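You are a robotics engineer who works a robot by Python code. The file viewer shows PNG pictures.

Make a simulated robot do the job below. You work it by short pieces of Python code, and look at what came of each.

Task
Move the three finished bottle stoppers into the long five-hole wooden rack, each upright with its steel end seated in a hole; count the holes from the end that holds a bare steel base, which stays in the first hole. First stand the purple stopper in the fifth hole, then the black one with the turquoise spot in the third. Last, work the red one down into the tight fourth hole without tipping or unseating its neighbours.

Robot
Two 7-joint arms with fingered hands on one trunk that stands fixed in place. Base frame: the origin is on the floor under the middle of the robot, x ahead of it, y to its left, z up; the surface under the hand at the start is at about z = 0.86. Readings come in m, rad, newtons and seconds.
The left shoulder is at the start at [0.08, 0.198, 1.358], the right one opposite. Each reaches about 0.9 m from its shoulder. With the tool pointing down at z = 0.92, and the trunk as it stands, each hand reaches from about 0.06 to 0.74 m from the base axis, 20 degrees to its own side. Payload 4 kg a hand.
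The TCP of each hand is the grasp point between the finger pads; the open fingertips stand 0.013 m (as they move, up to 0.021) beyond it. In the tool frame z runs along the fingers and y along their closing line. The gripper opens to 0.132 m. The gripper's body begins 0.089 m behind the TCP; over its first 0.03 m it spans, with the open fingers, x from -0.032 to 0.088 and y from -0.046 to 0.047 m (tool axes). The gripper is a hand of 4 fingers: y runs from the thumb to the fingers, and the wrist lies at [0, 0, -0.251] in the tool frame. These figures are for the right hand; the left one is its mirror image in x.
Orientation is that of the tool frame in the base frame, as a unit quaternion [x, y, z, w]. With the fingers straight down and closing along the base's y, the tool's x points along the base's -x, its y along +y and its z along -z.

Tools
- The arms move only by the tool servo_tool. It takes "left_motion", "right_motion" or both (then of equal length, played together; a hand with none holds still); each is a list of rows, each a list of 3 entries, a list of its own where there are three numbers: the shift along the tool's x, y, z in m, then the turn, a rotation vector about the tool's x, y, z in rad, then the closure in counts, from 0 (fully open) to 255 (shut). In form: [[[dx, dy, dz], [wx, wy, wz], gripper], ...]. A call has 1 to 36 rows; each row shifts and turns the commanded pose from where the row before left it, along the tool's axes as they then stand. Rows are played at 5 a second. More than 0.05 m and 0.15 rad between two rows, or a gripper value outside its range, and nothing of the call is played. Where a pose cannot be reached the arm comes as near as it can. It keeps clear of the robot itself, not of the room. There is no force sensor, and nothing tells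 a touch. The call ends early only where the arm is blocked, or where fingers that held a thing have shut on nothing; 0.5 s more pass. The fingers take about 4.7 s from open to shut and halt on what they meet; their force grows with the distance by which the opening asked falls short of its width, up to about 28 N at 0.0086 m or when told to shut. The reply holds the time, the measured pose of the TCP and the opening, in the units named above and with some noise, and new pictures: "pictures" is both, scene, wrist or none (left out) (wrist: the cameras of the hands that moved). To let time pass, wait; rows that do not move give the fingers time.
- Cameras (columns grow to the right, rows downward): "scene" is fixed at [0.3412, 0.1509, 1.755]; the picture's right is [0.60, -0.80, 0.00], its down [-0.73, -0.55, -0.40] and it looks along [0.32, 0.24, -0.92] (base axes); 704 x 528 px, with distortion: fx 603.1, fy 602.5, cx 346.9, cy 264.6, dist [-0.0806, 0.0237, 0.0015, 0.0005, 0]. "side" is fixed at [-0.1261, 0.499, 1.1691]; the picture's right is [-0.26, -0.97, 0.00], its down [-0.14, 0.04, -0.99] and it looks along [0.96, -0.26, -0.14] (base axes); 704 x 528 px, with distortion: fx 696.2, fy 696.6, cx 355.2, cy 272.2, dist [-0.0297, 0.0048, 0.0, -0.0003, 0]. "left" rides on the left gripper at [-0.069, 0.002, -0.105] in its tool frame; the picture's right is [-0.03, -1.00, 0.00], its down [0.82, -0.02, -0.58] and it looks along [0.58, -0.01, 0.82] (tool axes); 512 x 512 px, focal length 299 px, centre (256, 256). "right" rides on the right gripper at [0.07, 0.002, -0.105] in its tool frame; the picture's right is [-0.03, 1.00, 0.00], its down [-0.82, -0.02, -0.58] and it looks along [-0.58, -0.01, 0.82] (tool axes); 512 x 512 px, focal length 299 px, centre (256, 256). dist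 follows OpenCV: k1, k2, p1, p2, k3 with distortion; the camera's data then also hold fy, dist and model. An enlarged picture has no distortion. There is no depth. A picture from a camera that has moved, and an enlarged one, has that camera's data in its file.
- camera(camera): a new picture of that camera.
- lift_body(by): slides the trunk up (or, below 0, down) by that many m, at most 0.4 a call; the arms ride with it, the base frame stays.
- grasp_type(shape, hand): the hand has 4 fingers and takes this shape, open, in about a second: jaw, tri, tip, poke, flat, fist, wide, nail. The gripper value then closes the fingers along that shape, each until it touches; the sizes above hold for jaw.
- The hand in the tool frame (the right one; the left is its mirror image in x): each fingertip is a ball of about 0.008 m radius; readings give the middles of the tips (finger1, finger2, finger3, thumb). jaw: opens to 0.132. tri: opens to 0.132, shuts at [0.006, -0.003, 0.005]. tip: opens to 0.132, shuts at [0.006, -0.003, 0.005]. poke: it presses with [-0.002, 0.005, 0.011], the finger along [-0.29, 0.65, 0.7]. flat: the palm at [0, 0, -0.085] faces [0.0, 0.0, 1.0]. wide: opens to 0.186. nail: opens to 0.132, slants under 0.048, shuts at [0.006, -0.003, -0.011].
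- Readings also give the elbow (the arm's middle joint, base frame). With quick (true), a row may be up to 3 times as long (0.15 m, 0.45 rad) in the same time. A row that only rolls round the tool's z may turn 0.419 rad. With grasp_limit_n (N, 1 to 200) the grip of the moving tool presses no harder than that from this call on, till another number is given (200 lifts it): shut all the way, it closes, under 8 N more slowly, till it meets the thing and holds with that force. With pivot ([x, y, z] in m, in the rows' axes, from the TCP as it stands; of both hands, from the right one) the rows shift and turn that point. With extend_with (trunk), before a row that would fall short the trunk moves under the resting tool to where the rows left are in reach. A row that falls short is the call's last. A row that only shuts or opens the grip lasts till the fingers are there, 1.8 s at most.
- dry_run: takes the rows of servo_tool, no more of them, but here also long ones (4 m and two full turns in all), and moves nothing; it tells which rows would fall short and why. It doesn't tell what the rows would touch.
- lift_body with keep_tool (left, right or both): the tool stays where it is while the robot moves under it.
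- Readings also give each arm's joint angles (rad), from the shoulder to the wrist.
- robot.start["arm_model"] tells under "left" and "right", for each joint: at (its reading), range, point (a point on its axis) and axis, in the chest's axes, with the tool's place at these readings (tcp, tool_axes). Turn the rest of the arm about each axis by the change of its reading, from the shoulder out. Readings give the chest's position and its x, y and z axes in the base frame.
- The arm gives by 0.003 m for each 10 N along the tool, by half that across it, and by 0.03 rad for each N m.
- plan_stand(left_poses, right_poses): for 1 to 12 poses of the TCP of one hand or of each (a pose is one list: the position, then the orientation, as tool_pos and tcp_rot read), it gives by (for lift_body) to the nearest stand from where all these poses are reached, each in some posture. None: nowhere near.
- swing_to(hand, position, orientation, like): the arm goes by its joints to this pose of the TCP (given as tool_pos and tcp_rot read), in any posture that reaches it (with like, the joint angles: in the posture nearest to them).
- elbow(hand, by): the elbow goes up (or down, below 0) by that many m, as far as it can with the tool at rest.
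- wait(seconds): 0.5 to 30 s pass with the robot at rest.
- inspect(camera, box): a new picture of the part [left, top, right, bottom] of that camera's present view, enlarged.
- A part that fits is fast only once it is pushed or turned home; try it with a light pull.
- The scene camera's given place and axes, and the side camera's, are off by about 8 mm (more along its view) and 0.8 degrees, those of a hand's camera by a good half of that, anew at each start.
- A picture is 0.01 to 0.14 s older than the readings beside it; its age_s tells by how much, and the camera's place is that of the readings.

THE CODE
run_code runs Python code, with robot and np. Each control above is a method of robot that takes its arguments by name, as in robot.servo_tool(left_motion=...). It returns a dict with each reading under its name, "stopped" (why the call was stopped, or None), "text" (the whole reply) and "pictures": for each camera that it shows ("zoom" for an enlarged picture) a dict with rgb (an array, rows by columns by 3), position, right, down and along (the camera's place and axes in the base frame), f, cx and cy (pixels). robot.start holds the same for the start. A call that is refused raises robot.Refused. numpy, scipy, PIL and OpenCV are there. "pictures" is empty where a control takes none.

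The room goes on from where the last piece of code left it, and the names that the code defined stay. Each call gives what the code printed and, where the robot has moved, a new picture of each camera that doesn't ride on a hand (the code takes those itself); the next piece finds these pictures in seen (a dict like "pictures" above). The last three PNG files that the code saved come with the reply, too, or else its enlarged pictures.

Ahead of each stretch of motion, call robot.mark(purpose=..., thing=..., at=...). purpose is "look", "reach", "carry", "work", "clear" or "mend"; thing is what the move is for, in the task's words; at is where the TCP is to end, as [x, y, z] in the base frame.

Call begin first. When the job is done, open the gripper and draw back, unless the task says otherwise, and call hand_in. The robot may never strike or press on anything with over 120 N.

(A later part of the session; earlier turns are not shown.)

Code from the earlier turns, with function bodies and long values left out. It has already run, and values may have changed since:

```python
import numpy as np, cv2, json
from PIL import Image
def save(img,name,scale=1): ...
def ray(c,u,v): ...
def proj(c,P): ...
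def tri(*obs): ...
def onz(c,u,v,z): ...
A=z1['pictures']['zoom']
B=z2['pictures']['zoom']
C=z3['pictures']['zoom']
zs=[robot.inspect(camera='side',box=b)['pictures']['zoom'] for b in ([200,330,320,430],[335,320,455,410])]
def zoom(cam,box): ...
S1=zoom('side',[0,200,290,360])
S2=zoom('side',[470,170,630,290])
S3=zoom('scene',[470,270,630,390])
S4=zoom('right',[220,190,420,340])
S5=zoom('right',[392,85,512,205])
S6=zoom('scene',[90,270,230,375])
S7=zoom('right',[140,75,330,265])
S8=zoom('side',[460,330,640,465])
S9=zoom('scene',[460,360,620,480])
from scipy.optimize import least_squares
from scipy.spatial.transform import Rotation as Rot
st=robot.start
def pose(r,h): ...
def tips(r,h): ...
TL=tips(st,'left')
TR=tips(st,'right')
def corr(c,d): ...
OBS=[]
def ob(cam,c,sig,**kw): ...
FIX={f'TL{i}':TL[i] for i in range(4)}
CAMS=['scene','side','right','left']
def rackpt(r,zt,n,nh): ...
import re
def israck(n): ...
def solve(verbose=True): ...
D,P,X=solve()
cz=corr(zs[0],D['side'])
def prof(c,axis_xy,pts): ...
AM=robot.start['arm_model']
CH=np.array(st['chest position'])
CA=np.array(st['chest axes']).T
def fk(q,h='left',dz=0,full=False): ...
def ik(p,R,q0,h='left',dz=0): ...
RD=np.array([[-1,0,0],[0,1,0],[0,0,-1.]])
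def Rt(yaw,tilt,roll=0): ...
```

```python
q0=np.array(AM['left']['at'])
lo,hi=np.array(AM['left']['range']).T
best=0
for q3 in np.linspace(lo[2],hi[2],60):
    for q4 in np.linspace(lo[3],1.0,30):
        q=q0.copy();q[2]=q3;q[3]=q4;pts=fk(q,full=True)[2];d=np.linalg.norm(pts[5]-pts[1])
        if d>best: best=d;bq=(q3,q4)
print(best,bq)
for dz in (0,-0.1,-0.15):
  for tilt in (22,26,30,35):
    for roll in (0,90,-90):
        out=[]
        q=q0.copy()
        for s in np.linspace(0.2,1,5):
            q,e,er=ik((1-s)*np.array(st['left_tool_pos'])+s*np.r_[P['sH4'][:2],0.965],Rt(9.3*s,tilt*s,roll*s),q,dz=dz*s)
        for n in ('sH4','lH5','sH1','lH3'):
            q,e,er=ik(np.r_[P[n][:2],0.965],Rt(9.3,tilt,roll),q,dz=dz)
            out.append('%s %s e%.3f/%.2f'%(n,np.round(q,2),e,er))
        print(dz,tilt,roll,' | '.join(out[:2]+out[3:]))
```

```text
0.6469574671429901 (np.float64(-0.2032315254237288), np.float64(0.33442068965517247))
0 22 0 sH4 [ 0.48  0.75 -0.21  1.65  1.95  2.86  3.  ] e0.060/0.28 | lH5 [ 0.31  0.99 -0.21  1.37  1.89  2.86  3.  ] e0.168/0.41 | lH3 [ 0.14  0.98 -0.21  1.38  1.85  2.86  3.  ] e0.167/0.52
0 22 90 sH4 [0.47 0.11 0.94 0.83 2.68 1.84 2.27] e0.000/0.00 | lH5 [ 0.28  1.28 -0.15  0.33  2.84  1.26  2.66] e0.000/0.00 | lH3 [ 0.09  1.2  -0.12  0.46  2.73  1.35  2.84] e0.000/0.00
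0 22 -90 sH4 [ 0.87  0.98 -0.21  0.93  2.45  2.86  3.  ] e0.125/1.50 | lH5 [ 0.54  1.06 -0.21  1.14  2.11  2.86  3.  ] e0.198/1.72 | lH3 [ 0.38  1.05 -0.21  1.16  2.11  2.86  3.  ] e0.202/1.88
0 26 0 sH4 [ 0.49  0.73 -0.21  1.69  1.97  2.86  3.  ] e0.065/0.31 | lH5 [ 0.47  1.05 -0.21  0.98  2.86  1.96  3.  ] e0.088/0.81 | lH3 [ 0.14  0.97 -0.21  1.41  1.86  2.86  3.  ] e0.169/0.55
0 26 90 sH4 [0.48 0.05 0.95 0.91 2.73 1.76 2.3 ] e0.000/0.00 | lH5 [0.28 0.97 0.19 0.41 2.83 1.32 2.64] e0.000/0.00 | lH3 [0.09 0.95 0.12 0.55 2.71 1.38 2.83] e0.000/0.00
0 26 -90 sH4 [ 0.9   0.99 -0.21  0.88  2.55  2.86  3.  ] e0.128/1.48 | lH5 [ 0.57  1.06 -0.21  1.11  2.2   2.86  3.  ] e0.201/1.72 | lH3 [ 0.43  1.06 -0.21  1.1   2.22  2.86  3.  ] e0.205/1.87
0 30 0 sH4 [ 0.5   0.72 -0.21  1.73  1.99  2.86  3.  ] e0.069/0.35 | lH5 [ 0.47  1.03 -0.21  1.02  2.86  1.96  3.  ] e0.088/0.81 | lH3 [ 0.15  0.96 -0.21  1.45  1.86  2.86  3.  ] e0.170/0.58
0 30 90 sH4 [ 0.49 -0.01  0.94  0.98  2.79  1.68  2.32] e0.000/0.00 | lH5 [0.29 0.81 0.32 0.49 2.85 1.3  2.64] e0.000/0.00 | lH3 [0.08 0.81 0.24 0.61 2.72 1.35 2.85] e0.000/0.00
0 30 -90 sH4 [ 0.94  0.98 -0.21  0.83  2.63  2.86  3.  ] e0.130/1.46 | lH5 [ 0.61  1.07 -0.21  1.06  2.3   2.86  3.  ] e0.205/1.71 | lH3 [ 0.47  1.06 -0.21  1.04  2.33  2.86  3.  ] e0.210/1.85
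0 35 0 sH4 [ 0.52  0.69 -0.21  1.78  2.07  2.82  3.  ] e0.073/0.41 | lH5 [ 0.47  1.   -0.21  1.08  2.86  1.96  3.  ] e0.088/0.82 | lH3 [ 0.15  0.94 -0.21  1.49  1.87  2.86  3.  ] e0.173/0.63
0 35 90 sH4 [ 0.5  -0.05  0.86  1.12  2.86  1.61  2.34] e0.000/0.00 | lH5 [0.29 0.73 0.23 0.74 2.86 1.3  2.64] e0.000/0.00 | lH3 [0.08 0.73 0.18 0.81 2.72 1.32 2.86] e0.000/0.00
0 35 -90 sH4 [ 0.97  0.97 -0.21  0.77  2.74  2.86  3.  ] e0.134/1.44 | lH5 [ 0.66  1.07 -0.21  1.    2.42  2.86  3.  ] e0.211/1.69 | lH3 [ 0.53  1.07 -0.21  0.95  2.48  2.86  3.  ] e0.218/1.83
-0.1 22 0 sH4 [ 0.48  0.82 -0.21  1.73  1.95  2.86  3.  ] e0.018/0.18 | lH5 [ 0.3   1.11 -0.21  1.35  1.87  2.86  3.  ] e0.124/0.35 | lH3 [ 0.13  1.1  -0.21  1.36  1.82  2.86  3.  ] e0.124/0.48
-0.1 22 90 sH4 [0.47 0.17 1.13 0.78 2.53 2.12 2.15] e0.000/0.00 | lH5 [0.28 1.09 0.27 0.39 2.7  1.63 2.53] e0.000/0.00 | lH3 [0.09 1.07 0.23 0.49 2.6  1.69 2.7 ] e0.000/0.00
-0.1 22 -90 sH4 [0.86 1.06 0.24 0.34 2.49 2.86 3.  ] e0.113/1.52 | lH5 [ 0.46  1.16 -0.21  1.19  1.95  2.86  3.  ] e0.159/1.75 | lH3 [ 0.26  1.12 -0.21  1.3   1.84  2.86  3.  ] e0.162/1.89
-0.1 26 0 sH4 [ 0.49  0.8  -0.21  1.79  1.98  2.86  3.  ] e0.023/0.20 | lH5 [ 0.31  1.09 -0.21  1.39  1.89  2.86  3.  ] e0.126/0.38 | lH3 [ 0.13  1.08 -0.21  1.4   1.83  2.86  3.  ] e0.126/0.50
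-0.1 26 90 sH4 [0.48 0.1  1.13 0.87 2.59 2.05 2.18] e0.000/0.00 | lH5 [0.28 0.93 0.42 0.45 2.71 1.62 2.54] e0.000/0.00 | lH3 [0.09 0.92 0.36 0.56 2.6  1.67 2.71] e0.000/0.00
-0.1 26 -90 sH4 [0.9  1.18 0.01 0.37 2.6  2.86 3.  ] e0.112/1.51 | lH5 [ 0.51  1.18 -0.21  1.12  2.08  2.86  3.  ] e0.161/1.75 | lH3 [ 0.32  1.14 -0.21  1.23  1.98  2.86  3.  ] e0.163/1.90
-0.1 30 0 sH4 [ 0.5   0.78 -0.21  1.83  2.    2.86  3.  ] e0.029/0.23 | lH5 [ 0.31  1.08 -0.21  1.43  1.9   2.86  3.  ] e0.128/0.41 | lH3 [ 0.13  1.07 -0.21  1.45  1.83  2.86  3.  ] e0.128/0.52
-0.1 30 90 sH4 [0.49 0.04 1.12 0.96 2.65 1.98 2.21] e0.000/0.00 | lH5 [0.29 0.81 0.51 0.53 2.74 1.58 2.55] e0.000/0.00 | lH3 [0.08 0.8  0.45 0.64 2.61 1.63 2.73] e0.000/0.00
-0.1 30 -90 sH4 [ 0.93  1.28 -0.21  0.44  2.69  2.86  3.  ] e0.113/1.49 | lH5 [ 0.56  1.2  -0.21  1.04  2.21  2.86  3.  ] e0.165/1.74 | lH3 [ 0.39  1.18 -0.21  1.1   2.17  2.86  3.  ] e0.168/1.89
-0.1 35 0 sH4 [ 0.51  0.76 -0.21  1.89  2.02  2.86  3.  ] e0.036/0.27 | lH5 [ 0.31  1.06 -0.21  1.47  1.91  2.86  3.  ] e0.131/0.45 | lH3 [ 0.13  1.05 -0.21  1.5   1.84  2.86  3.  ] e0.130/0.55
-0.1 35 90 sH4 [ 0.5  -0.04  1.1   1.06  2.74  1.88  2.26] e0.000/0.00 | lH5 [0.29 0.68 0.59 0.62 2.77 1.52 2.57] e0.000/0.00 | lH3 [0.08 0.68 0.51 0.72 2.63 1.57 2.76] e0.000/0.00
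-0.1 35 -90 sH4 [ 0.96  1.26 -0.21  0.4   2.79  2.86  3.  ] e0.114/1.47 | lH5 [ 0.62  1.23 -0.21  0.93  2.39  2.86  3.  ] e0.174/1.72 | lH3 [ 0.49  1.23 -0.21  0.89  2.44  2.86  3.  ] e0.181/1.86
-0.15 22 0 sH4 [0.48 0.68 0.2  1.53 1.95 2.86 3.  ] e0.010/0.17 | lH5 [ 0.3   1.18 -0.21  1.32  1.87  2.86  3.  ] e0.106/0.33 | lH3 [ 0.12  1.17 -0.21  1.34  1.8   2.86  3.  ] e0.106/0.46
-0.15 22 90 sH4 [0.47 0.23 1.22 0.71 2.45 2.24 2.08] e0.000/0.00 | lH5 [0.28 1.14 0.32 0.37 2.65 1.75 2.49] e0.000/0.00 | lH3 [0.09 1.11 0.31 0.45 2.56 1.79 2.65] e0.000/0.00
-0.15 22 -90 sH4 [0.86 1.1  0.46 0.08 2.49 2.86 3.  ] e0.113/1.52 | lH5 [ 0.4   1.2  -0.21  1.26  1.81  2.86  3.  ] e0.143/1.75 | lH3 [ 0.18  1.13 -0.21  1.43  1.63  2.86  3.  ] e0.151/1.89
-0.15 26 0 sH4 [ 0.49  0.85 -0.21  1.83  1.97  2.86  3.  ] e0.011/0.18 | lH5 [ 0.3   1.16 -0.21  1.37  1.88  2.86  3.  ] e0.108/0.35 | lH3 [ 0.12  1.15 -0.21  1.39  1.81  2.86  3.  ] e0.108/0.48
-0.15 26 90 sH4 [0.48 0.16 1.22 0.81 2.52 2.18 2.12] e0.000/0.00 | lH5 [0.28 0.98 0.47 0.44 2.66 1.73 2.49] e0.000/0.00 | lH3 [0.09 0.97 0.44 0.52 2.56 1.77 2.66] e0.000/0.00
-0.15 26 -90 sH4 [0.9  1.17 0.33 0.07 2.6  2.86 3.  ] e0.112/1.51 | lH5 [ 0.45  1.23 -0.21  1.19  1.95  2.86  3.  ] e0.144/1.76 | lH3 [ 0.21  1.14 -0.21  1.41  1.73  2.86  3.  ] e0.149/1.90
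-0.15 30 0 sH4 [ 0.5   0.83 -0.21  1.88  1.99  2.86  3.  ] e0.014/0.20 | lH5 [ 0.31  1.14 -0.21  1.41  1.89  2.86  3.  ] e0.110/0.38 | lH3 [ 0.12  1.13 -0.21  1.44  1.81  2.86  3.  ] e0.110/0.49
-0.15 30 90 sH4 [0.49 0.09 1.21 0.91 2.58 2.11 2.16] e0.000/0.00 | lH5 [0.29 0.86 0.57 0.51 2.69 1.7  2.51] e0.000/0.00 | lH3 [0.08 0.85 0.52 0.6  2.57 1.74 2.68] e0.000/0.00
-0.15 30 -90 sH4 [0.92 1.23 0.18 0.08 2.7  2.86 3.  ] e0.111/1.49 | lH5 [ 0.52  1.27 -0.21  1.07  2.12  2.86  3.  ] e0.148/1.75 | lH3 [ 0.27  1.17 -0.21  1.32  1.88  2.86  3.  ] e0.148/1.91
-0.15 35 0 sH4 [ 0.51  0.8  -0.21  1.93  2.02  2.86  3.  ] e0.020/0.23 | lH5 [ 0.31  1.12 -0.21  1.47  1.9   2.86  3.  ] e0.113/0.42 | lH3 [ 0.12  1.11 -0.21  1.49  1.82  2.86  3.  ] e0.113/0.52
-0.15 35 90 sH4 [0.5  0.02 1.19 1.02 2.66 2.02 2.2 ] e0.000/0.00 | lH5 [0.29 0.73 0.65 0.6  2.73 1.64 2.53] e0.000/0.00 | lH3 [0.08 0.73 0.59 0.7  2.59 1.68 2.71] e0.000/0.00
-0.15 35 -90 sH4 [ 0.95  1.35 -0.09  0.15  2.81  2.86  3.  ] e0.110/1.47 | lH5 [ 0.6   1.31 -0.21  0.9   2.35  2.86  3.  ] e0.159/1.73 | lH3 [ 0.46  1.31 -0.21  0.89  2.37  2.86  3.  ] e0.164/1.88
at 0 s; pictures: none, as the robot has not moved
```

```python
def rows_from(p,R,wps):
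    rows=[]
    for p2,R2,g in wps:
        rows.append([list(map(float,R.T@(p2-p))),list(map(float,Rot.from_matrix(R.T@R2).as_rotvec())),int(round(g))]);p,R=p2,R2
    return rows
p0,R0_=pose(st,'left')
for tilt in (22,24,26,28,30):
    Rg=Rt(15,tilt,90);w=[]
    for a,b in (('sH4','lH5'),('sH1','lH3'),('sH3','lH4')):
        for n,z in ((a,1.04),(a,0.965),(a,1.03),(b,1.03),(b,0.955),(b,1.04)):
            w.append((np.r_[P[n][:2],z],Rg,120))
    print(tilt,robot.dry_run(left_motion=rows_from(p0,R0_,w))['text'])
PROF=np.array([(0.009,0.917),(0.015,0.943),(0.0143,0.9475),(0.0205,0.9617),(0.0216,0.9617),(0.0216,0.9695),(0.0205,0.9695),(0.019,0.975),(0.016,0.9793),(0.0,0.982)])
def near(r,z,PR):
    best=(9,None)
    for a,b in zip(PR[:-1],PR[1:]):
        t=np.clip((np.array([r,z])-a)@(b-a)/((b-a)@(b-a)),0,1);c=a+t*(b-a);d=np.hypot(r-c[0],z-c[1])
        if d<best[0]:best=(d,c)
    return best
def contact(zc,th,sg,PR):
    for s in np.arange(0.045,0.0,-0.0001):
        c=np.array([sg*s*np.cos(th),0.018,zc+sg*s*np.sin(th)]);r=np.hypot(*c[:2]);d,k=near(r,c[2],PR)
        if d<=0.008:
            pt=np.r_[c[:2]/r*k[0],k[1]];return s,pt,(pt-c)/d
    return None
for nm,PR in (('band',PROF),('noband',PROF[[0,1,2,3,6,7,8,9]])):
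  for zc in np.arange(0.952,0.974,0.002):
    a=contact(zc,np.radians(26),1,PR);b=contact(zc,np.radians(26),-1,PR)
    if a is None or b is None: continue
    l=(a[1]-b[1])*[1,0,1];l/=np.linalg.norm(l);nn=np.array([-l[2],0,l[0]])
    print(nm,'%.3f far s %.4f z %.4f near s %.4f z %.4f  mu %.2f %.2f'%(zc,a[0],a[1][2],b[0],b[1][2],np.tan(np.arcsin(a[2]@nn)),np.tan(np.arcsin(b[2]@nn))))
```

```text
22 every row is in reach
left fingertips at the last pose, as now bent (base frame): [[0.856, 0.327, 1.063], [0.846, 0.362, 1.063], [0.714, 0.326, 1.007], [0.723, 0.292, 1.007]]
24 every row is in reach
left fingertips at the last pose, as now bent (base frame): [[0.855, 0.327, 1.065], [0.846, 0.362, 1.065], [0.715, 0.327, 1.005], [0.724, 0.292, 1.005]]
26 every row is in reach
left fingertips at the last pose, as now bent (base frame): [[0.854, 0.327, 1.068], [0.845, 0.361, 1.068], [0.716, 0.327, 1.003], [0.726, 0.292, 1.003]]
28 every row is in reach
left fingertips at the last pose, as now bent (base frame): [[0.853, 0.326, 1.07], [0.844, 0.361, 1.07], [0.718, 0.327, 1.001], [0.727, 0.293, 1.001]]
30 every row is in reach
left fingertips at the last pose, as now bent (base frame): [[0.852, 0.326, 1.072], [0.843, 0.361, 1.072], [0.719, 0.328, 0.998], [0.728, 0.293, 0.998]]
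band 0.952 far s 0.0261 z 0.9634 near s 0.0154 z 0.9440  mu 0.54 -0.55
band 0.954 far s 0.0261 z 0.9654 near s 0.0156 z 0.9503  mu 0.42 0.07
band 0.956 far s 0.0261 z 0.9674 near s 0.0168 z 0.9518  mu 0.43 0.06
band 0.958 far s 0.0261 z 0.9694 near s 0.0179 z 0.9533  mu 0.43 0.05
band 0.960 far s 0.0258 z 0.9695 near s 0.0190 z 0.9549  mu 0.14 0.07
band 0.962 far s 0.0250 z 0.9695 near s 0.0201 z 0.9564  mu -0.11 0.10
band 0.964 far s 0.0237 z 0.9695 near s 0.0211 z 0.9579  mu -0.38 0.14
band 0.966 far s 0.0224 z 0.9737 near s 0.0227 z 0.9617  mu 0.02 0.53
band 0.968 far s 0.0217 z 0.9750 near s 0.0243 z 0.9617  mu -0.01 0.25
band 0.970 far s 0.0206 z 0.9750 near s 0.0254 z 0.9617  mu -0.23 0.03
band 0.972 far s 0.0192 z 0.9759 near s 0.0260 z 0.9617  mu -0.28 -0.22
band 0.974 far s 0.0177 z 0.9772 near s 0.0261 z 0.9626  mu -0.27 -0.39
noband 0.952 far s 0.0245 z 0.9627 near s 0.0154 z 0.9440  mu 0.53 -0.55
noband 0.954 far s 0.0245 z 0.9647 near s 0.0156 z 0.9503  mu 0.41 0.07
noband 0.956 far s 0.0245 z 0.9667 near s 0.0168 z 0.9518  mu 0.41 0.06
noband 0.958 far s 0.0245 z 0.9687 near s 0.0179 z 0.9533  mu 0.41 0.05
noband 0.960 far s 0.0244 z 0.9695 near s 0.0190 z 0.9549  mu 0.23 0.06
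noband 0.962 far s 0.0238 z 0.9703 near s 0.0201 z 0.9564  mu 0.09 0.07
noband 0.964 far s 0.0231 z 0.9720 near s 0.0211 z 0.9579  mu 0.09 0.07
noband 0.966 far s 0.0224 z 0.9737 near s 0.0221 z 0.9595  mu 0.08 0.06
noband 0.968 far s 0.0217 z 0.9750 near s 0.0231 z 0.9610  mu 0.02 0.06
noband 0.970 far s 0.0206 z 0.9750 near s 0.0241 z 0.9617  mu -0.21 -0.05
noband 0.972 far s 0.0192 z 0.9759 near s 0.0245 z 0.9617  mu -0.27 -0.31
noband 0.974 far s 0.0177 z 0.9772 near s 0.0245 z 0.9633  mu -0.27 -0.37
at 0 s; pictures: scene, side
```

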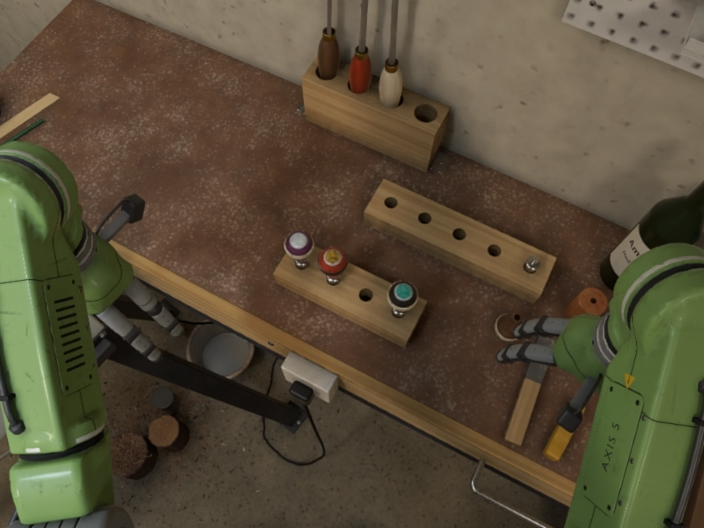

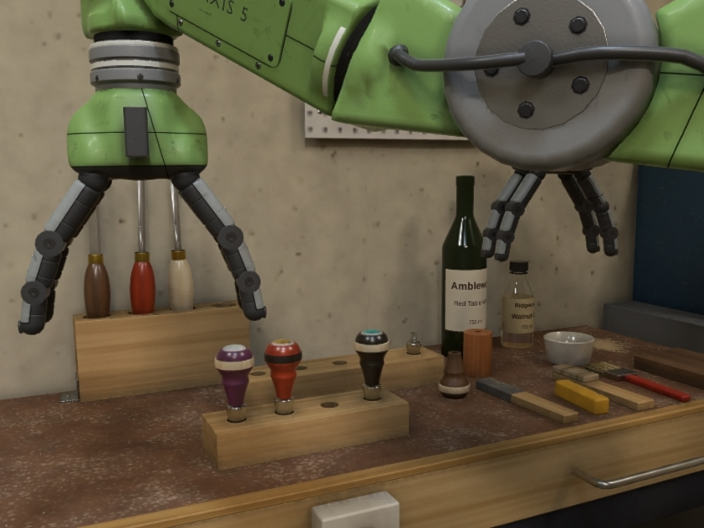

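```python
cs=corr(st['pictures']['scene'],D['scene'])
print('holder front right foot',onz(cs,429,171,0.861),'wall foot',onz(cs,500,174,0.861))
CMD={'p':p0.copy(),'R':R0_.copy(),'g':0}
LOG=[]
def play(wps,**kw):
    rows=rows_from(CMD['p'],CMD['R'],wps)
    r=robot.servo_tool(left_motion=rows,**kw)
    CMD['p'],CMD['R'],CMD['g']=np.array(wps[-1][0]),wps[-1][1],wps[-1][2]
    p,R=pose(r,'left');LOG.append(r)
    print('t',r['time_s'],'stopped',r['stopped'],'pos',p,'err mm',(p-CMD['p'])*1e3,'rot err deg',np.degrees(Rot.from_matrix(R@CMD['R'].T).as_rotvec()))
    print(' width',r['left_gripper_width'],'tips',r['left_fingertips'],'q',r['left_joint angles'],'chest',r['chest position'])
    return r
def ease(n,a=0.25):
    t=(np.arange(n)+0.5)/n;v=np.minimum(1,np.minimum(t,1-t)/a);return np.cumsum(v)/v.sum()
def curve(pts,rad=0.03):
    pts=[np.array(p,float) for p in pts];out=[pts[0]]
    for a,b,c in zip(pts[:-2],pts[1:-1],pts[2:]):
        r1=min(rad,np.linalg.norm(a-b)*0.5);r2=min(rad,np.linalg.norm(c-b)*0.5)
        s=b+(a-b)/np.linalg.norm(a-b)*r1;e=b+(c-b)/np.linalg.norm(c-b)*r2
        for t in np.linspace(0,1,12): out.append((1-t)**2*s+2*t*(1-t)*b+t*t*e)
    out.append(pts[-1]);return np.array(out)
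def path(pts,R=None,g=None,n=None,rad=0.03,a=0.25):
    R=CMD['R'] if R is None else R; g=CMD['g'] if g is None else g
    c=curve([CMD['p']]+list(pts),rad);L=np.r_[0,np.cumsum(np.linalg.norm(np.diff(c,axis=0),axis=1))]
    w=Rot.from_matrix(CMD['R'].T@R).as_rotvec();out=[]
    for i,s in enumerate(ease(n,a)):
        p=np.array([np.interp(s*L[-1],L,c[:,k]) for k in range(3)])
        out.append((p,CMD['R']@Rot.from_rotvec(w*s).as_matrix(),CMD['g']+(g-CMD['g'])*(i+1)/n))
    return out
TILT=26;RG=Rt(15,TILT,90)
def grasp_pose(xy,R,zc=0.9625): return np.r_[xy,zc]+R@np.array([0,0.002,-0.005])
Gp=grasp_pose(P['sH4'][:2],RG);print(Gp)
robot.mark(purpose='reach',thing='purple stopper',at=[float(v) for v in Gp])
pre=Gp+np.array([-0.016,-0.004,0.06])
r=play(path([pre+[-0.012,0,0.04],pre],RG,139,n=16),pictures='wrist')
L1=r['pictures']['left'];save(L1['rgb'],'l.png',1.6)
```

```text
holder front right foot [0.886  0.3824 0.861 ] wall foot [0.9565 0.2813 0.861 ]
[0.6041 0.4318 0.9679]
t 4.3 stopped None pos [0.5869 0.4257 1.0284] err mm [-1.2239 -2.0786  0.5293] rot err deg [-0.1359  0.0909 -0.0115]
 width 0.0589 tips [[-0.0178, 0.0377, 0.0042], [0.0182, 0.0368, 0.0049], [0.0182, -0.0371, 0.0051], [-0.0183, -0.0384, 0.0056]] q [0.464, -0.01, 1.04, 1.061, 2.559, 2.018, 2.297] chest [0.0045, 0.0028, 1.359]
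at 4 s; pictures: scene, side, l.png
```

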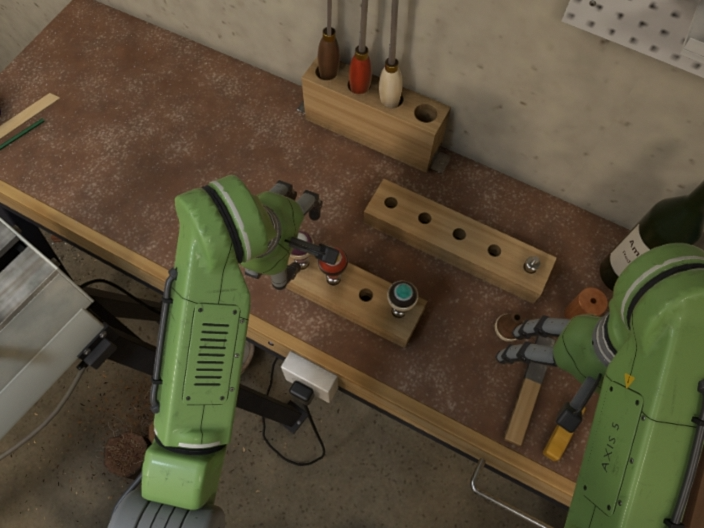

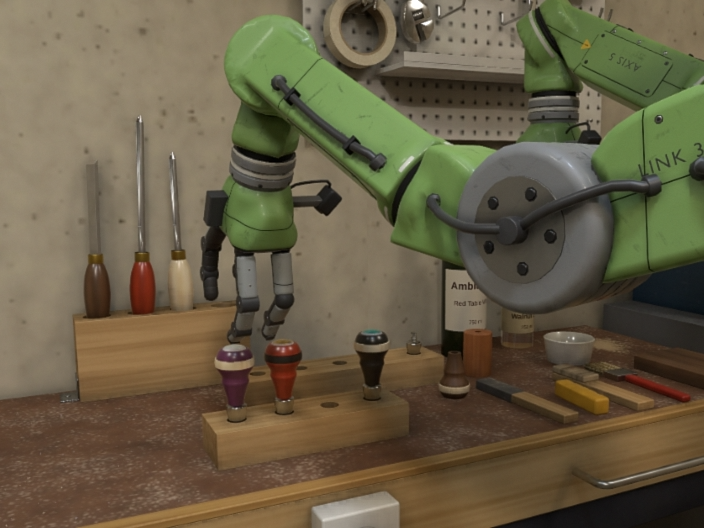

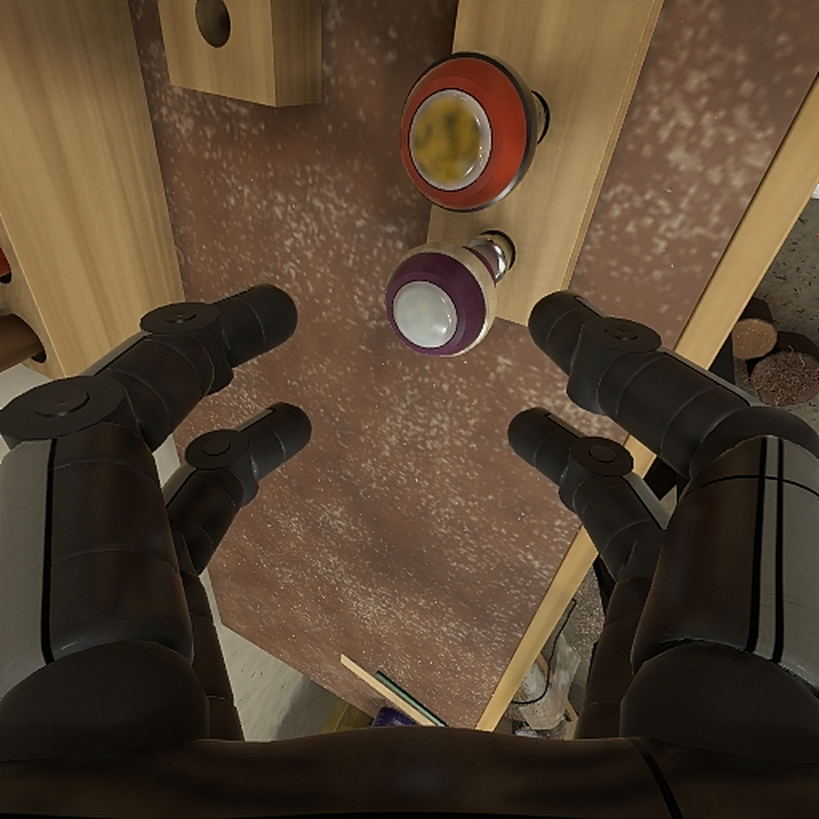

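```python
r1=r
T1=zoom('side',[160,170,360,380]); T2=zoom('left',[225,115,365,255]); T3=zoom('left',[90,0,210,120])
for t in tips(r1,'left'): print(t,proj(corr(T1,D['side']),t),proj(L1,t)*1.6)
for n in ('ptop','sH4','sFLt'): print(n,proj(T2,P[n]))
for n in ('lH5','lFLt','lBLt','lFLb'): print(n,proj(T3,P[n]))
print(L1['position'],T2['position'],T3['position'])
```

```text
[0.626  0.4178 1.0411] [313.1903 296.4702] [259.9023 320.1064]
[0.6162 0.4524 1.04  ] [235.0541 306.7621] [282.681  433.8822]
[0.5521 0.4352 1.0076] [292.7305 410.3196] [536.3945 438.8031]
[0.5606 0.3997 1.0066] [377.7606 402.0093] [567.5875 323.5239]
ptop [138.1138 307.6979]
sH4 [304.4511 161.588 ]
sFLt [422.9799 346.6886]
lH5 [175.7633  55.0555]
lFLt [341.0206 287.2203]
lBLt [ 63.3506 226.4857]
lFLb [460.0192 279.5293]
[0.5629 0.3482 1.1234] [0.5629 0.3482 1.1234] [0.5629 0.3482 1.1234]
at 4 s; pictures: 038_zoom.png, 039_zoom.png, 040_zoom.png
```

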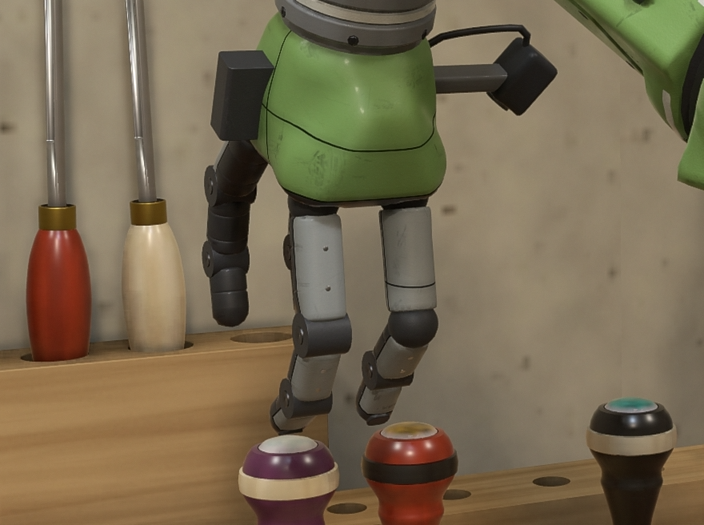

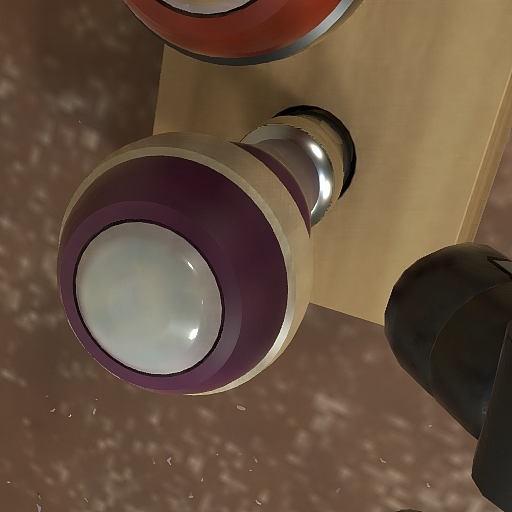

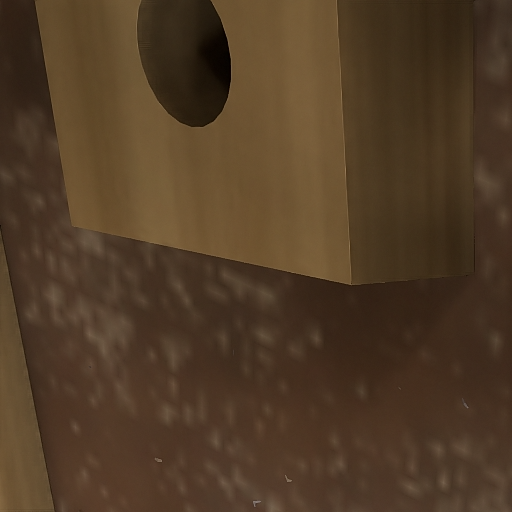

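```python
from scipy.ndimage import map_coordinates, gaussian_filter, gaussian_filter1d
from PIL import ImageDraw
def fitcircle(c,C0,rad,span=0.003,angs=None,draw=None,fixr=False,iters=3):
    img=gaussian_filter(np.asarray(c['rgb']).astype(float),(0.8,0.8,0));C0=np.array(C0,float);H,W=img.shape[:2]
    angs=np.radians(np.arange(0,360,5) if angs is None else angs)
    for it in range(iters):
        E=[];rs=np.linspace(rad-span,rad+span,81)
        for a in angs:
            d=np.array([np.cos(a),np.sin(a),0]);uv=np.array([proj(c,C0+d*s) for s in rs])
            if uv.min()<1 or uv[:,0].max()>W-2 or uv[:,1].max()>H-2: continue
            v=np.stack([map_coordinates(img[...,k],[uv[:,1],uv[:,0]],order=1) for k in range(3)],1)
            g=np.linalg.norm(gaussian_filter1d(v,1.5,axis=0,order=1),axis=1);E.append(C0+d*rs[np.argmax(g)])
        E=np.array(E)
        s=least_squares(lambda x:np.linalg.norm(E[:,:2]-x[:2],axis=1)-(rad if fixr else x[2]),np.r_[C0[:2],rad],loss='cauchy',f_scale=0.0002)
        C0[:2]=s.x[:2];rad=rad if fixr else s.x[2];span=max(span*0.55,0.001)
    if draw:
        im=Image.fromarray(np.asarray(c['rgb']).astype(np.uint8));dr=ImageDraw.Draw(im)
        for e in E: u,v=proj(c,e);dr.ellipse([u-1,v-1,u+1,v+1],fill=(0,255,0))
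        im.save(draw)
    return C0,rad,float(np.median(np.abs(s.fun)))
def fitball(c,C0,angs,rad=0.008,draw=None):
    img=gaussian_filter(np.asarray(c['rgb']).astype(float),(1,1,0))[...,0]
    d=C0-c['position'];L=np.linalg.norm(d);d/=L;al=np.arcsin(rad/L);sp=0.4
    for it in range(3):
        e1=c['right']-d*(d@c['right']);e1/=np.linalg.norm(e1);e2=np.cross(d,e1);E=[]
        for a in np.radians(angs):
            ts=al*np.linspace(1-sp,1+sp,61);dd=np.outer(np.cos(ts),d)+np.outer(np.sin(ts),e1*np.cos(a)+e2*np.sin(a))
            uv=np.array([proj(c,c['position']+k) for k in dd]);v=map_coordinates(img,[uv[:,1],uv[:,0]],order=1,mode='nearest')
            E.append(dd[np.argmax(gaussian_filter1d(np.log(v+15),1.5,order=1))])
        E=np.array(E)
        def f(x):
            k=d+e1*x[0]+e2*x[1];k/=np.linalg.norm(k);return np.r_[np.arccos(E@k)-x[2]]
        s=least_squares(f,[0,0,al],loss='cauchy',f_scale=al*0.02);d=d+e1*s.x[0]+e2*s.x[1];d/=np.linalg.norm(d);al=s.x[2];sp*=0.6
    if draw is not None:
        for e in E: u,v=proj(c,c['position']+e);draw.ellipse([u-1,v-1,u+1,v+1],fill=(0,255,0))
    return proj(c,c['position']+d),L*np.sin(al)
T4=zoom('left',[135,145,385,320]);T5=zoom('left',[235,20,355,140])
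im=Image.fromarray(T4['rgb'].astype(np.uint8));dr=ImageDraw.Draw(im)
tp=tips(r1,'left');pp,RR=pose(r1,'left')
nom=[pp+RR@np.array(v) for v in ([-0.018,0.0375,0.005],[0.018,0.0375,0.005],[0.018,-0.0375,0.005],[-0.018,-0.0375,0.005])]
for i,an in enumerate([range(-110,60,6),range(-115,55,6),range(125,295,6),range(130,300,6)]):
    uv,ra=fitball(T4,nom[i],list(an),draw=dr);print(i,uv,proj(T4,nom[i]),ra);FIX[f'A{i}']=nom[i];ob('left',T4,3,**{f'A{i}':tuple(uv)})
im.resize((im.width*2,im.height*2)).save('a.png')
c5=fitcircle(T3,P['lH5']+[-0.002,0,0],0.0108,draw='b.png');print(c5)
cp=fitcircle(T2,onz(T2,149,297,0.9795),0.0129,span=0.0012,draw='c.png');print(cp)
cr_=fitcircle(T5,onz(L1,451/1.6,140/1.6,0.9795),0.0129,span=0.0012);print(cr_)
ob('left',T3,1.5,lH5=tuple(proj(T3,c5[0])),lFLt=(352,284),lBLt=(72,226));ob('left',T3,3,lFLb=(475,272))
ob('left',T2,2,ptop=tuple(proj(T2,cp[0])));ob('left',T5,2.5,rtop=tuple(proj(T5,cr_[0])))
ob('side',T1,2,A1=(230.5,308),A2=(289,412),A3=(374,405))
D,P,X=solve()
for n in ('ptop','rtop','ktop','sH1','sH3','sH4','lH3','lH4','lH5'): print(n,P[n])
```

```text
0 [ 63.8424 184.1979] [ 58.1203 186.8344] 0.007502810003972507
1 [ 86.0648 329.9484] [ 82.2136 334.1484] 0.00781256908153945
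2 [408.5502 335.9211] [412.1016 341.1105] 0.0078563286501319
3 [440.9365 193.4331] [445.9252 196.5553] 0.007705896379346718
(array([0.7738, 0.3867, 0.8993]), np.float64(0.010669320005434704), 4.009408017663016e-05)
(array([0.6045, 0.4318, 0.9795]), np.float64(0.01226049315446918), 4.512856369184252e-05)
(array([0.6135, 0.3785, 0.9795]), np.float64(0.012343478501145078), 2.5350412031480488e-05)
out side lBRt [-7.7178 -3.4015]
out left lFLb [-5.3239  3.595 ]
out side A3 [ 0.4091 -4.1578]
rms 0.677795840478687
[[ 0.004  -0.0037  0.0114  0.0019 -0.002  -0.0053]
 [ 0.0023  0.003  -0.0072 -0.0015  0.0055  0.0093]
 [-0.0006 -0.005  -0.0084  0.0048  0.0003  0.0006]
 [ 0.0002  0.0005 -0.0023 -0.0041 -0.0032  0.0022]]
zt 0.8624428051041402 0.0008987452801480016
[0.6166 0.3506 0.1642 0.2257 0.069  0.0389 0.0544] [0.0009 0.0005 0.0031 0.0007 0.0005 0.0004 0.0008]
[0.7921 0.268  0.1609 0.3008 0.0691 0.0386 0.06  ] [0.0015 0.0006 0.0027 0.001  0.0005 0.0005 0.0002]
ptop [0.6041 0.432  0.9807]
rtop [0.6128 0.3781 0.9812]
ktop [0.6305 0.2697 0.981 ]
sH1 [0.6299 0.2701 0.9013]
sH3 [0.6121 0.3774 0.9013]
sH4 [0.6032 0.431  0.9013]
lH3 [0.7921 0.268  0.901 ]
lH4 [0.7825 0.3272 0.901 ]
lH5 [0.7729 0.3864 0.901 ]
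at 4 s; pictures: a.png, b.png, c.png
```

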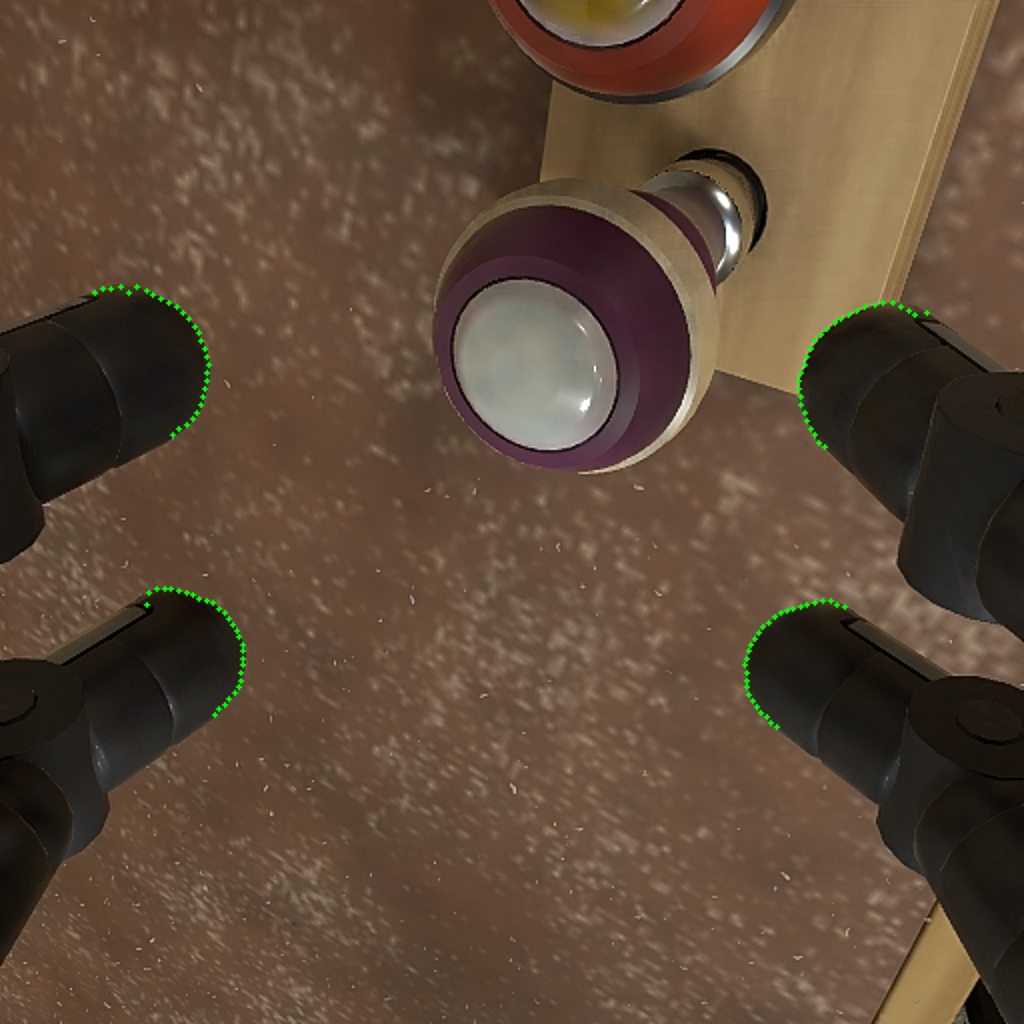

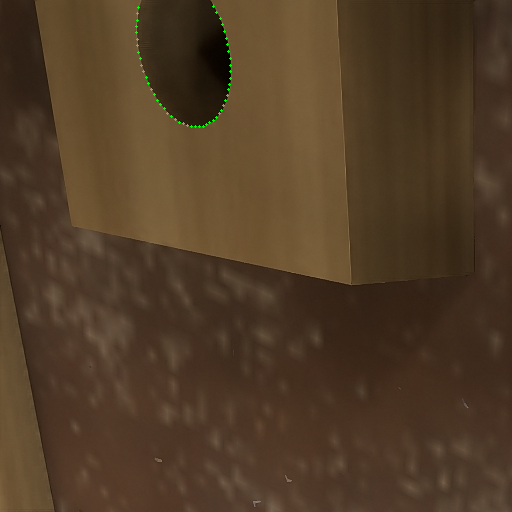

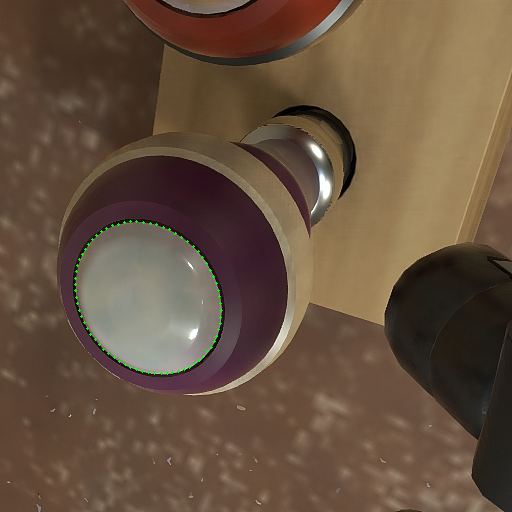

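```python
CMD['p']=pose(r1,'left')[0].copy()
Gp=grasp_pose([0.6039,0.4318],RG,0.9635);print(Gp)
robot.mark(purpose='reach',thing='purple stopper',at=[float(v) for v in Gp])
r2=play(path([Gp],RG,150,n=7),pictures='wrist')
L2=r2['pictures']['left'];save(L2['rgb'],'l.png',1.6)
U1=zoom('side',[180,300,340,430]);save(U1['rgb'],'s.png')
U2=zoom('left',[170,140,350,320]);c=corr(U2,D['left'])
print(fitcircle(c,P['ptop'],0.0123,span=0.0015,draw='c.png'))
```

```text
[0.6035 0.4317 0.9689]
t 6.2 stopped None pos [0.6022 0.4335 0.9669] err mm [-1.3192  1.802  -1.9707] rot err deg [-0.1359  0.0909 -0.0115]
 width 0.0548 tips [[-0.0173, 0.036, 0.0057], [0.0173, 0.0358, 0.0058], [0.0175, -0.0362, 0.0059], [-0.0181, -0.0348, 0.005]] q [0.463, 0.051, 0.871, 1.021, 2.663, 1.808, 2.391] chest [0.0044, 0.0028, 1.359]
(array([0.6044, 0.4323, 0.9807]), np.float64(0.011973830610144998), 0.0004064982085079539)
at 6 s; pictures: scene, side, l.png, s.png, c.png
```

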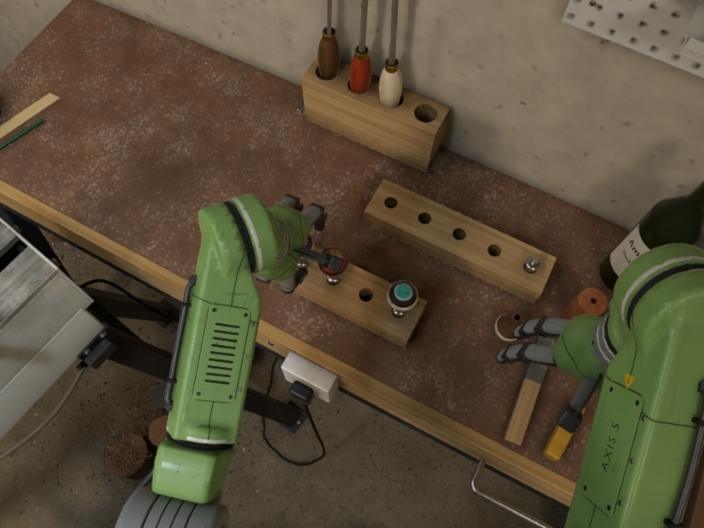

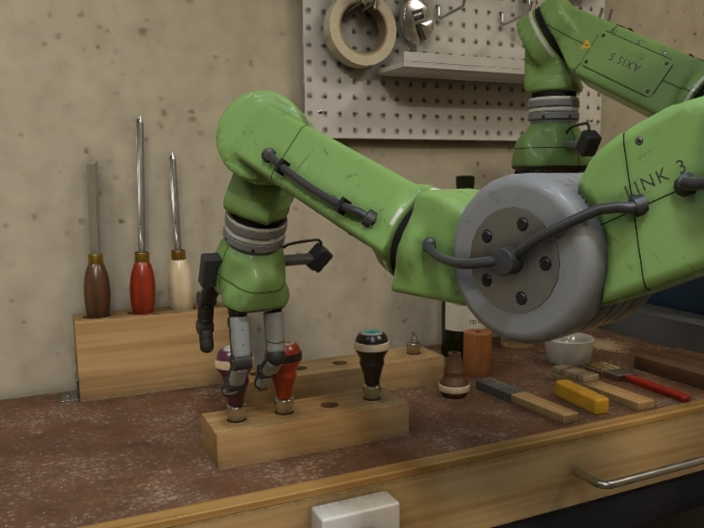

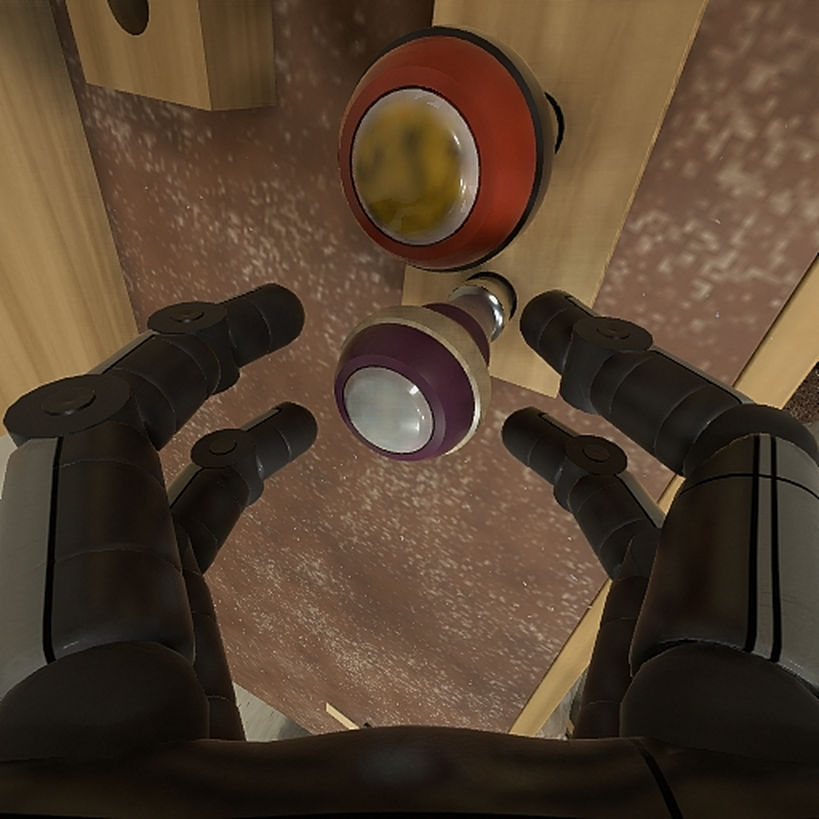

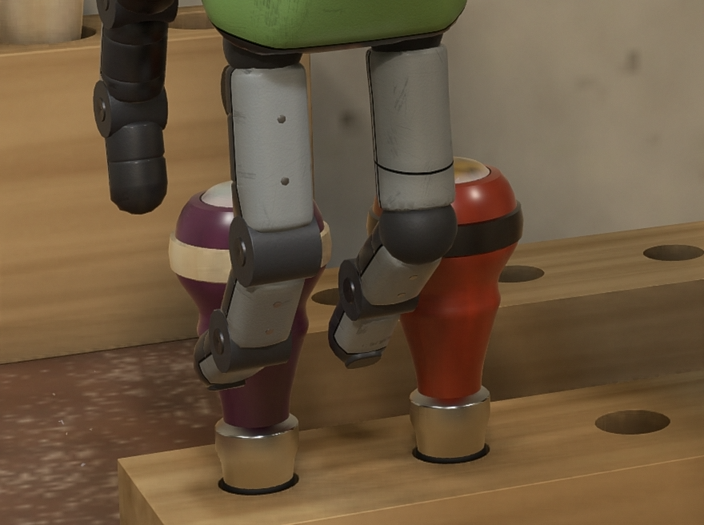

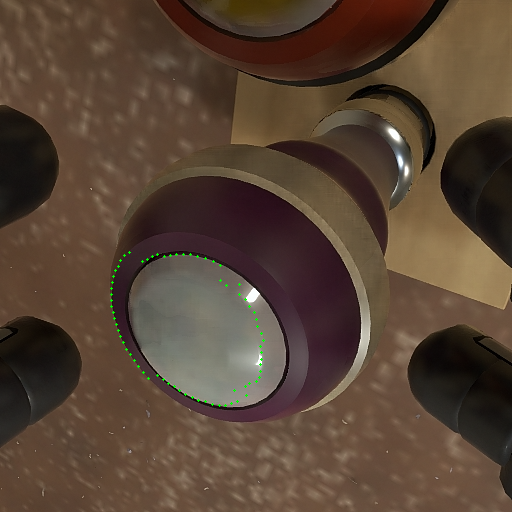

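```python
for i in range(3): print(robot.camera(camera='left')['pictures']['left']['position'])
print(L2['position'])
for r in (st,r1,r2): print('fk',fk(np.array(r['left_joint angles']))[0],r['left_tool_pos'],'right',r['right_tool_pos'],r['chest position'])
c=corr(U2,D['left'])
f2=fitcircle(c,onz(c,208,330,0.9807),0.0123,span=0.0012,draw='c.png');print(f2)
U3=zoom('left',[200,10,370,180]);c3=corr(U3,D['left'])
f3=fitcircle(c3,onz(corr(L2,D['left']),415/1.6,165/1.6,0.9807),0.0123,span=0.0012,draw='b.png');print(f3)
U4=zoom('left',[35,0,180,145]);save(U4['rgb'],'a.png')
c1=corr(T2,D['left']);print(fitcircle(c1,onz(c1,149,297,0.9807),0.0123,span=0.0012))
c1=corr(T5,D['left']);print(fitcircle(c1,P['rtop']*[1,1,0]+[0,0,0.9807],0.0123,span=0.0012))
for n in ('lH5','lFLt','lBLt'): print(n,proj(corr(U4,D['left']),P[n]))
```

```text
[0.5768 0.355  1.0622]
[0.5768 0.355  1.0622]
[0.5768 0.355  1.0622]
[0.5768 0.355  1.0622]
fk [0.3737 0.512  1.0755] [0.3768, 0.5135, 1.0748] right [0.6213, 0.0441, 1.0742] [0.0034, 0.003, 1.3568]
fk [0.5829 0.4252 1.028 ] [0.5869, 0.4257, 1.0284] right [0.6211, 0.0439, 1.0739] [0.0045, 0.0028, 1.359]
fk [0.5992 0.4331 0.968 ] [0.6022, 0.4335, 0.9669] right [0.6209, 0.0439, 1.074] [0.0044, 0.0028, 1.359]
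(array([0.6017, 0.4312, 0.9807]), np.float64(0.012180907458382096), 2.894441248058391e-05)
(array([0.6104, 0.3784, 0.9807]), np.float64(0.012238287156799399), 2.3392987785904838e-05)
(array([0.6041, 0.4319, 0.9807]), np.float64(0.012376162046573394), 2.6218095117556788e-05)
(array([0.613 , 0.3782, 0.9807]), np.float64(0.012424002420862076), 2.4160184391049805e-05)
lH5 [143.7126 -10.6535]
lFLt [328.9695 237.2525]
lBLt [ 55.2109 175.5018]
at 6 s; pictures: c.png, b.png, a.png
```

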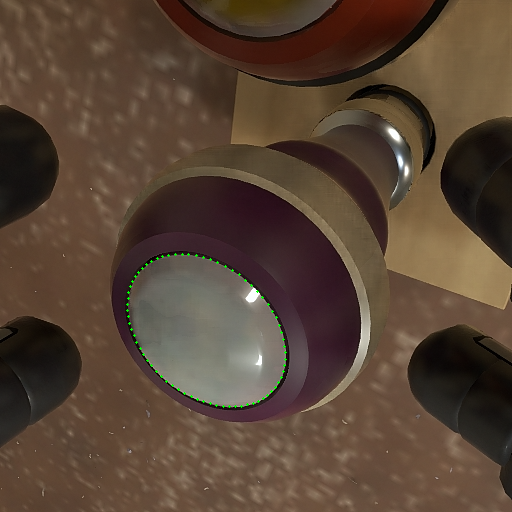

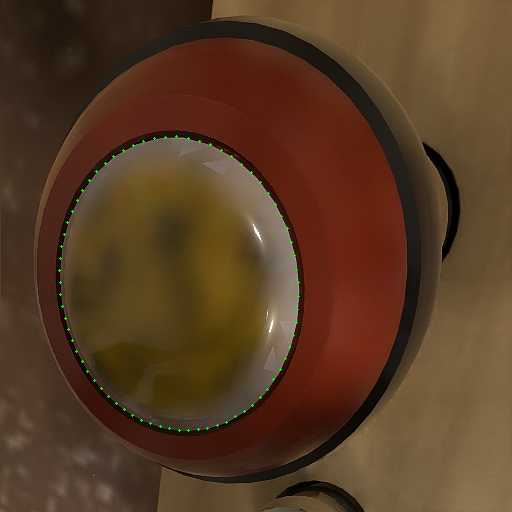

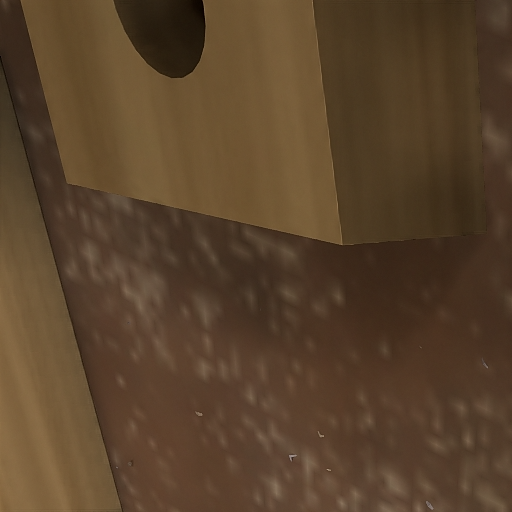

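```python
for r,L in ((st,st['pictures']['left']),(r1,L1),(r2,L2)):
    p,R=pose(r,'left');print(r['left_tcp_rot'],R.T@(L['position']-p),R.T@L['right'],R.T@L['down'],R.T@L['along'],L['age_s'])
print(r2['text'])
```

```text
[0.0, 1.0, -0.001, 0.0] [-0.0686  0.0022 -0.1032] [-0.0264 -0.9997  0.0012] [ 0.8159 -0.0223 -0.5778] [ 0.5775 -0.0143  0.8162] 0.068
[0.593, 0.773, 0.177, 0.137] [-0.0688  0.0025 -0.1042] [-0.0275 -0.9996 -0.0009] [ 0.8152 -0.022  -0.5788] [ 0.5785 -0.0166  0.8155] 0.062
[0.593, 0.773, 0.177, 0.137] [-0.0694  0.0012 -0.1052] [-0.0279 -0.9996 -0.0002] [ 0.8157 -0.0227 -0.578 ] [ 0.5778 -0.0163  0.8161] 0.086
time_s: 6.2
left_tool_pos: [0.6022, 0.4335, 0.9669]
left_tcp_rot: [0.593, 0.773, 0.177, 0.137]
left_gripper_width: 0.0548
left_shape: jaw
left_fingertips: [[-0.0173, 0.036, 0.0057], [0.0173, 0.0358, 0.0058], [0.0175, -0.0362, 0.0059], [-0.0181, -0.0348, 0.005]]
left_joint angles: [0.463, 0.051, 0.871, 1.021, 2.663, 1.808, 2.391]
left_elbow: [0.2284, 0.271, 1.1184]
right_tool_pos: [0.6209, 0.0439, 1.074]
right_tcp_rot: [0.0, 1.0, -0.001, -0.001]
right_gripper_width: 0.1316
right_shape: jaw
right_fingertips: [[0.0183, 0.0741, 0.0051], [-0.0174, 0.0743, 0.0049], [-0.0178, -0.074, 0.0055], [0.0181, -0.074, 0.0046]]
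right_joint angles: [-0.419, 0.932, 0.18, 0.944, 1.869, 2.836, 0.717]
right_elbow: [0.3576, -0.0742, 1.2183]
left joints allow a turn about the tool's z of: [5.411, -0.524]
trunk travel left (down, up): [-0.767, 0.073]
chest position: [0.0044, 0.0028, 1.359]
chest axes: [[1.0, 0.0, -0.003], [0.0, 1.0, -0.0014], [0.003, 0.0014, 1.0]]
at 6 s; pictures: none, as the robot has not moved
```

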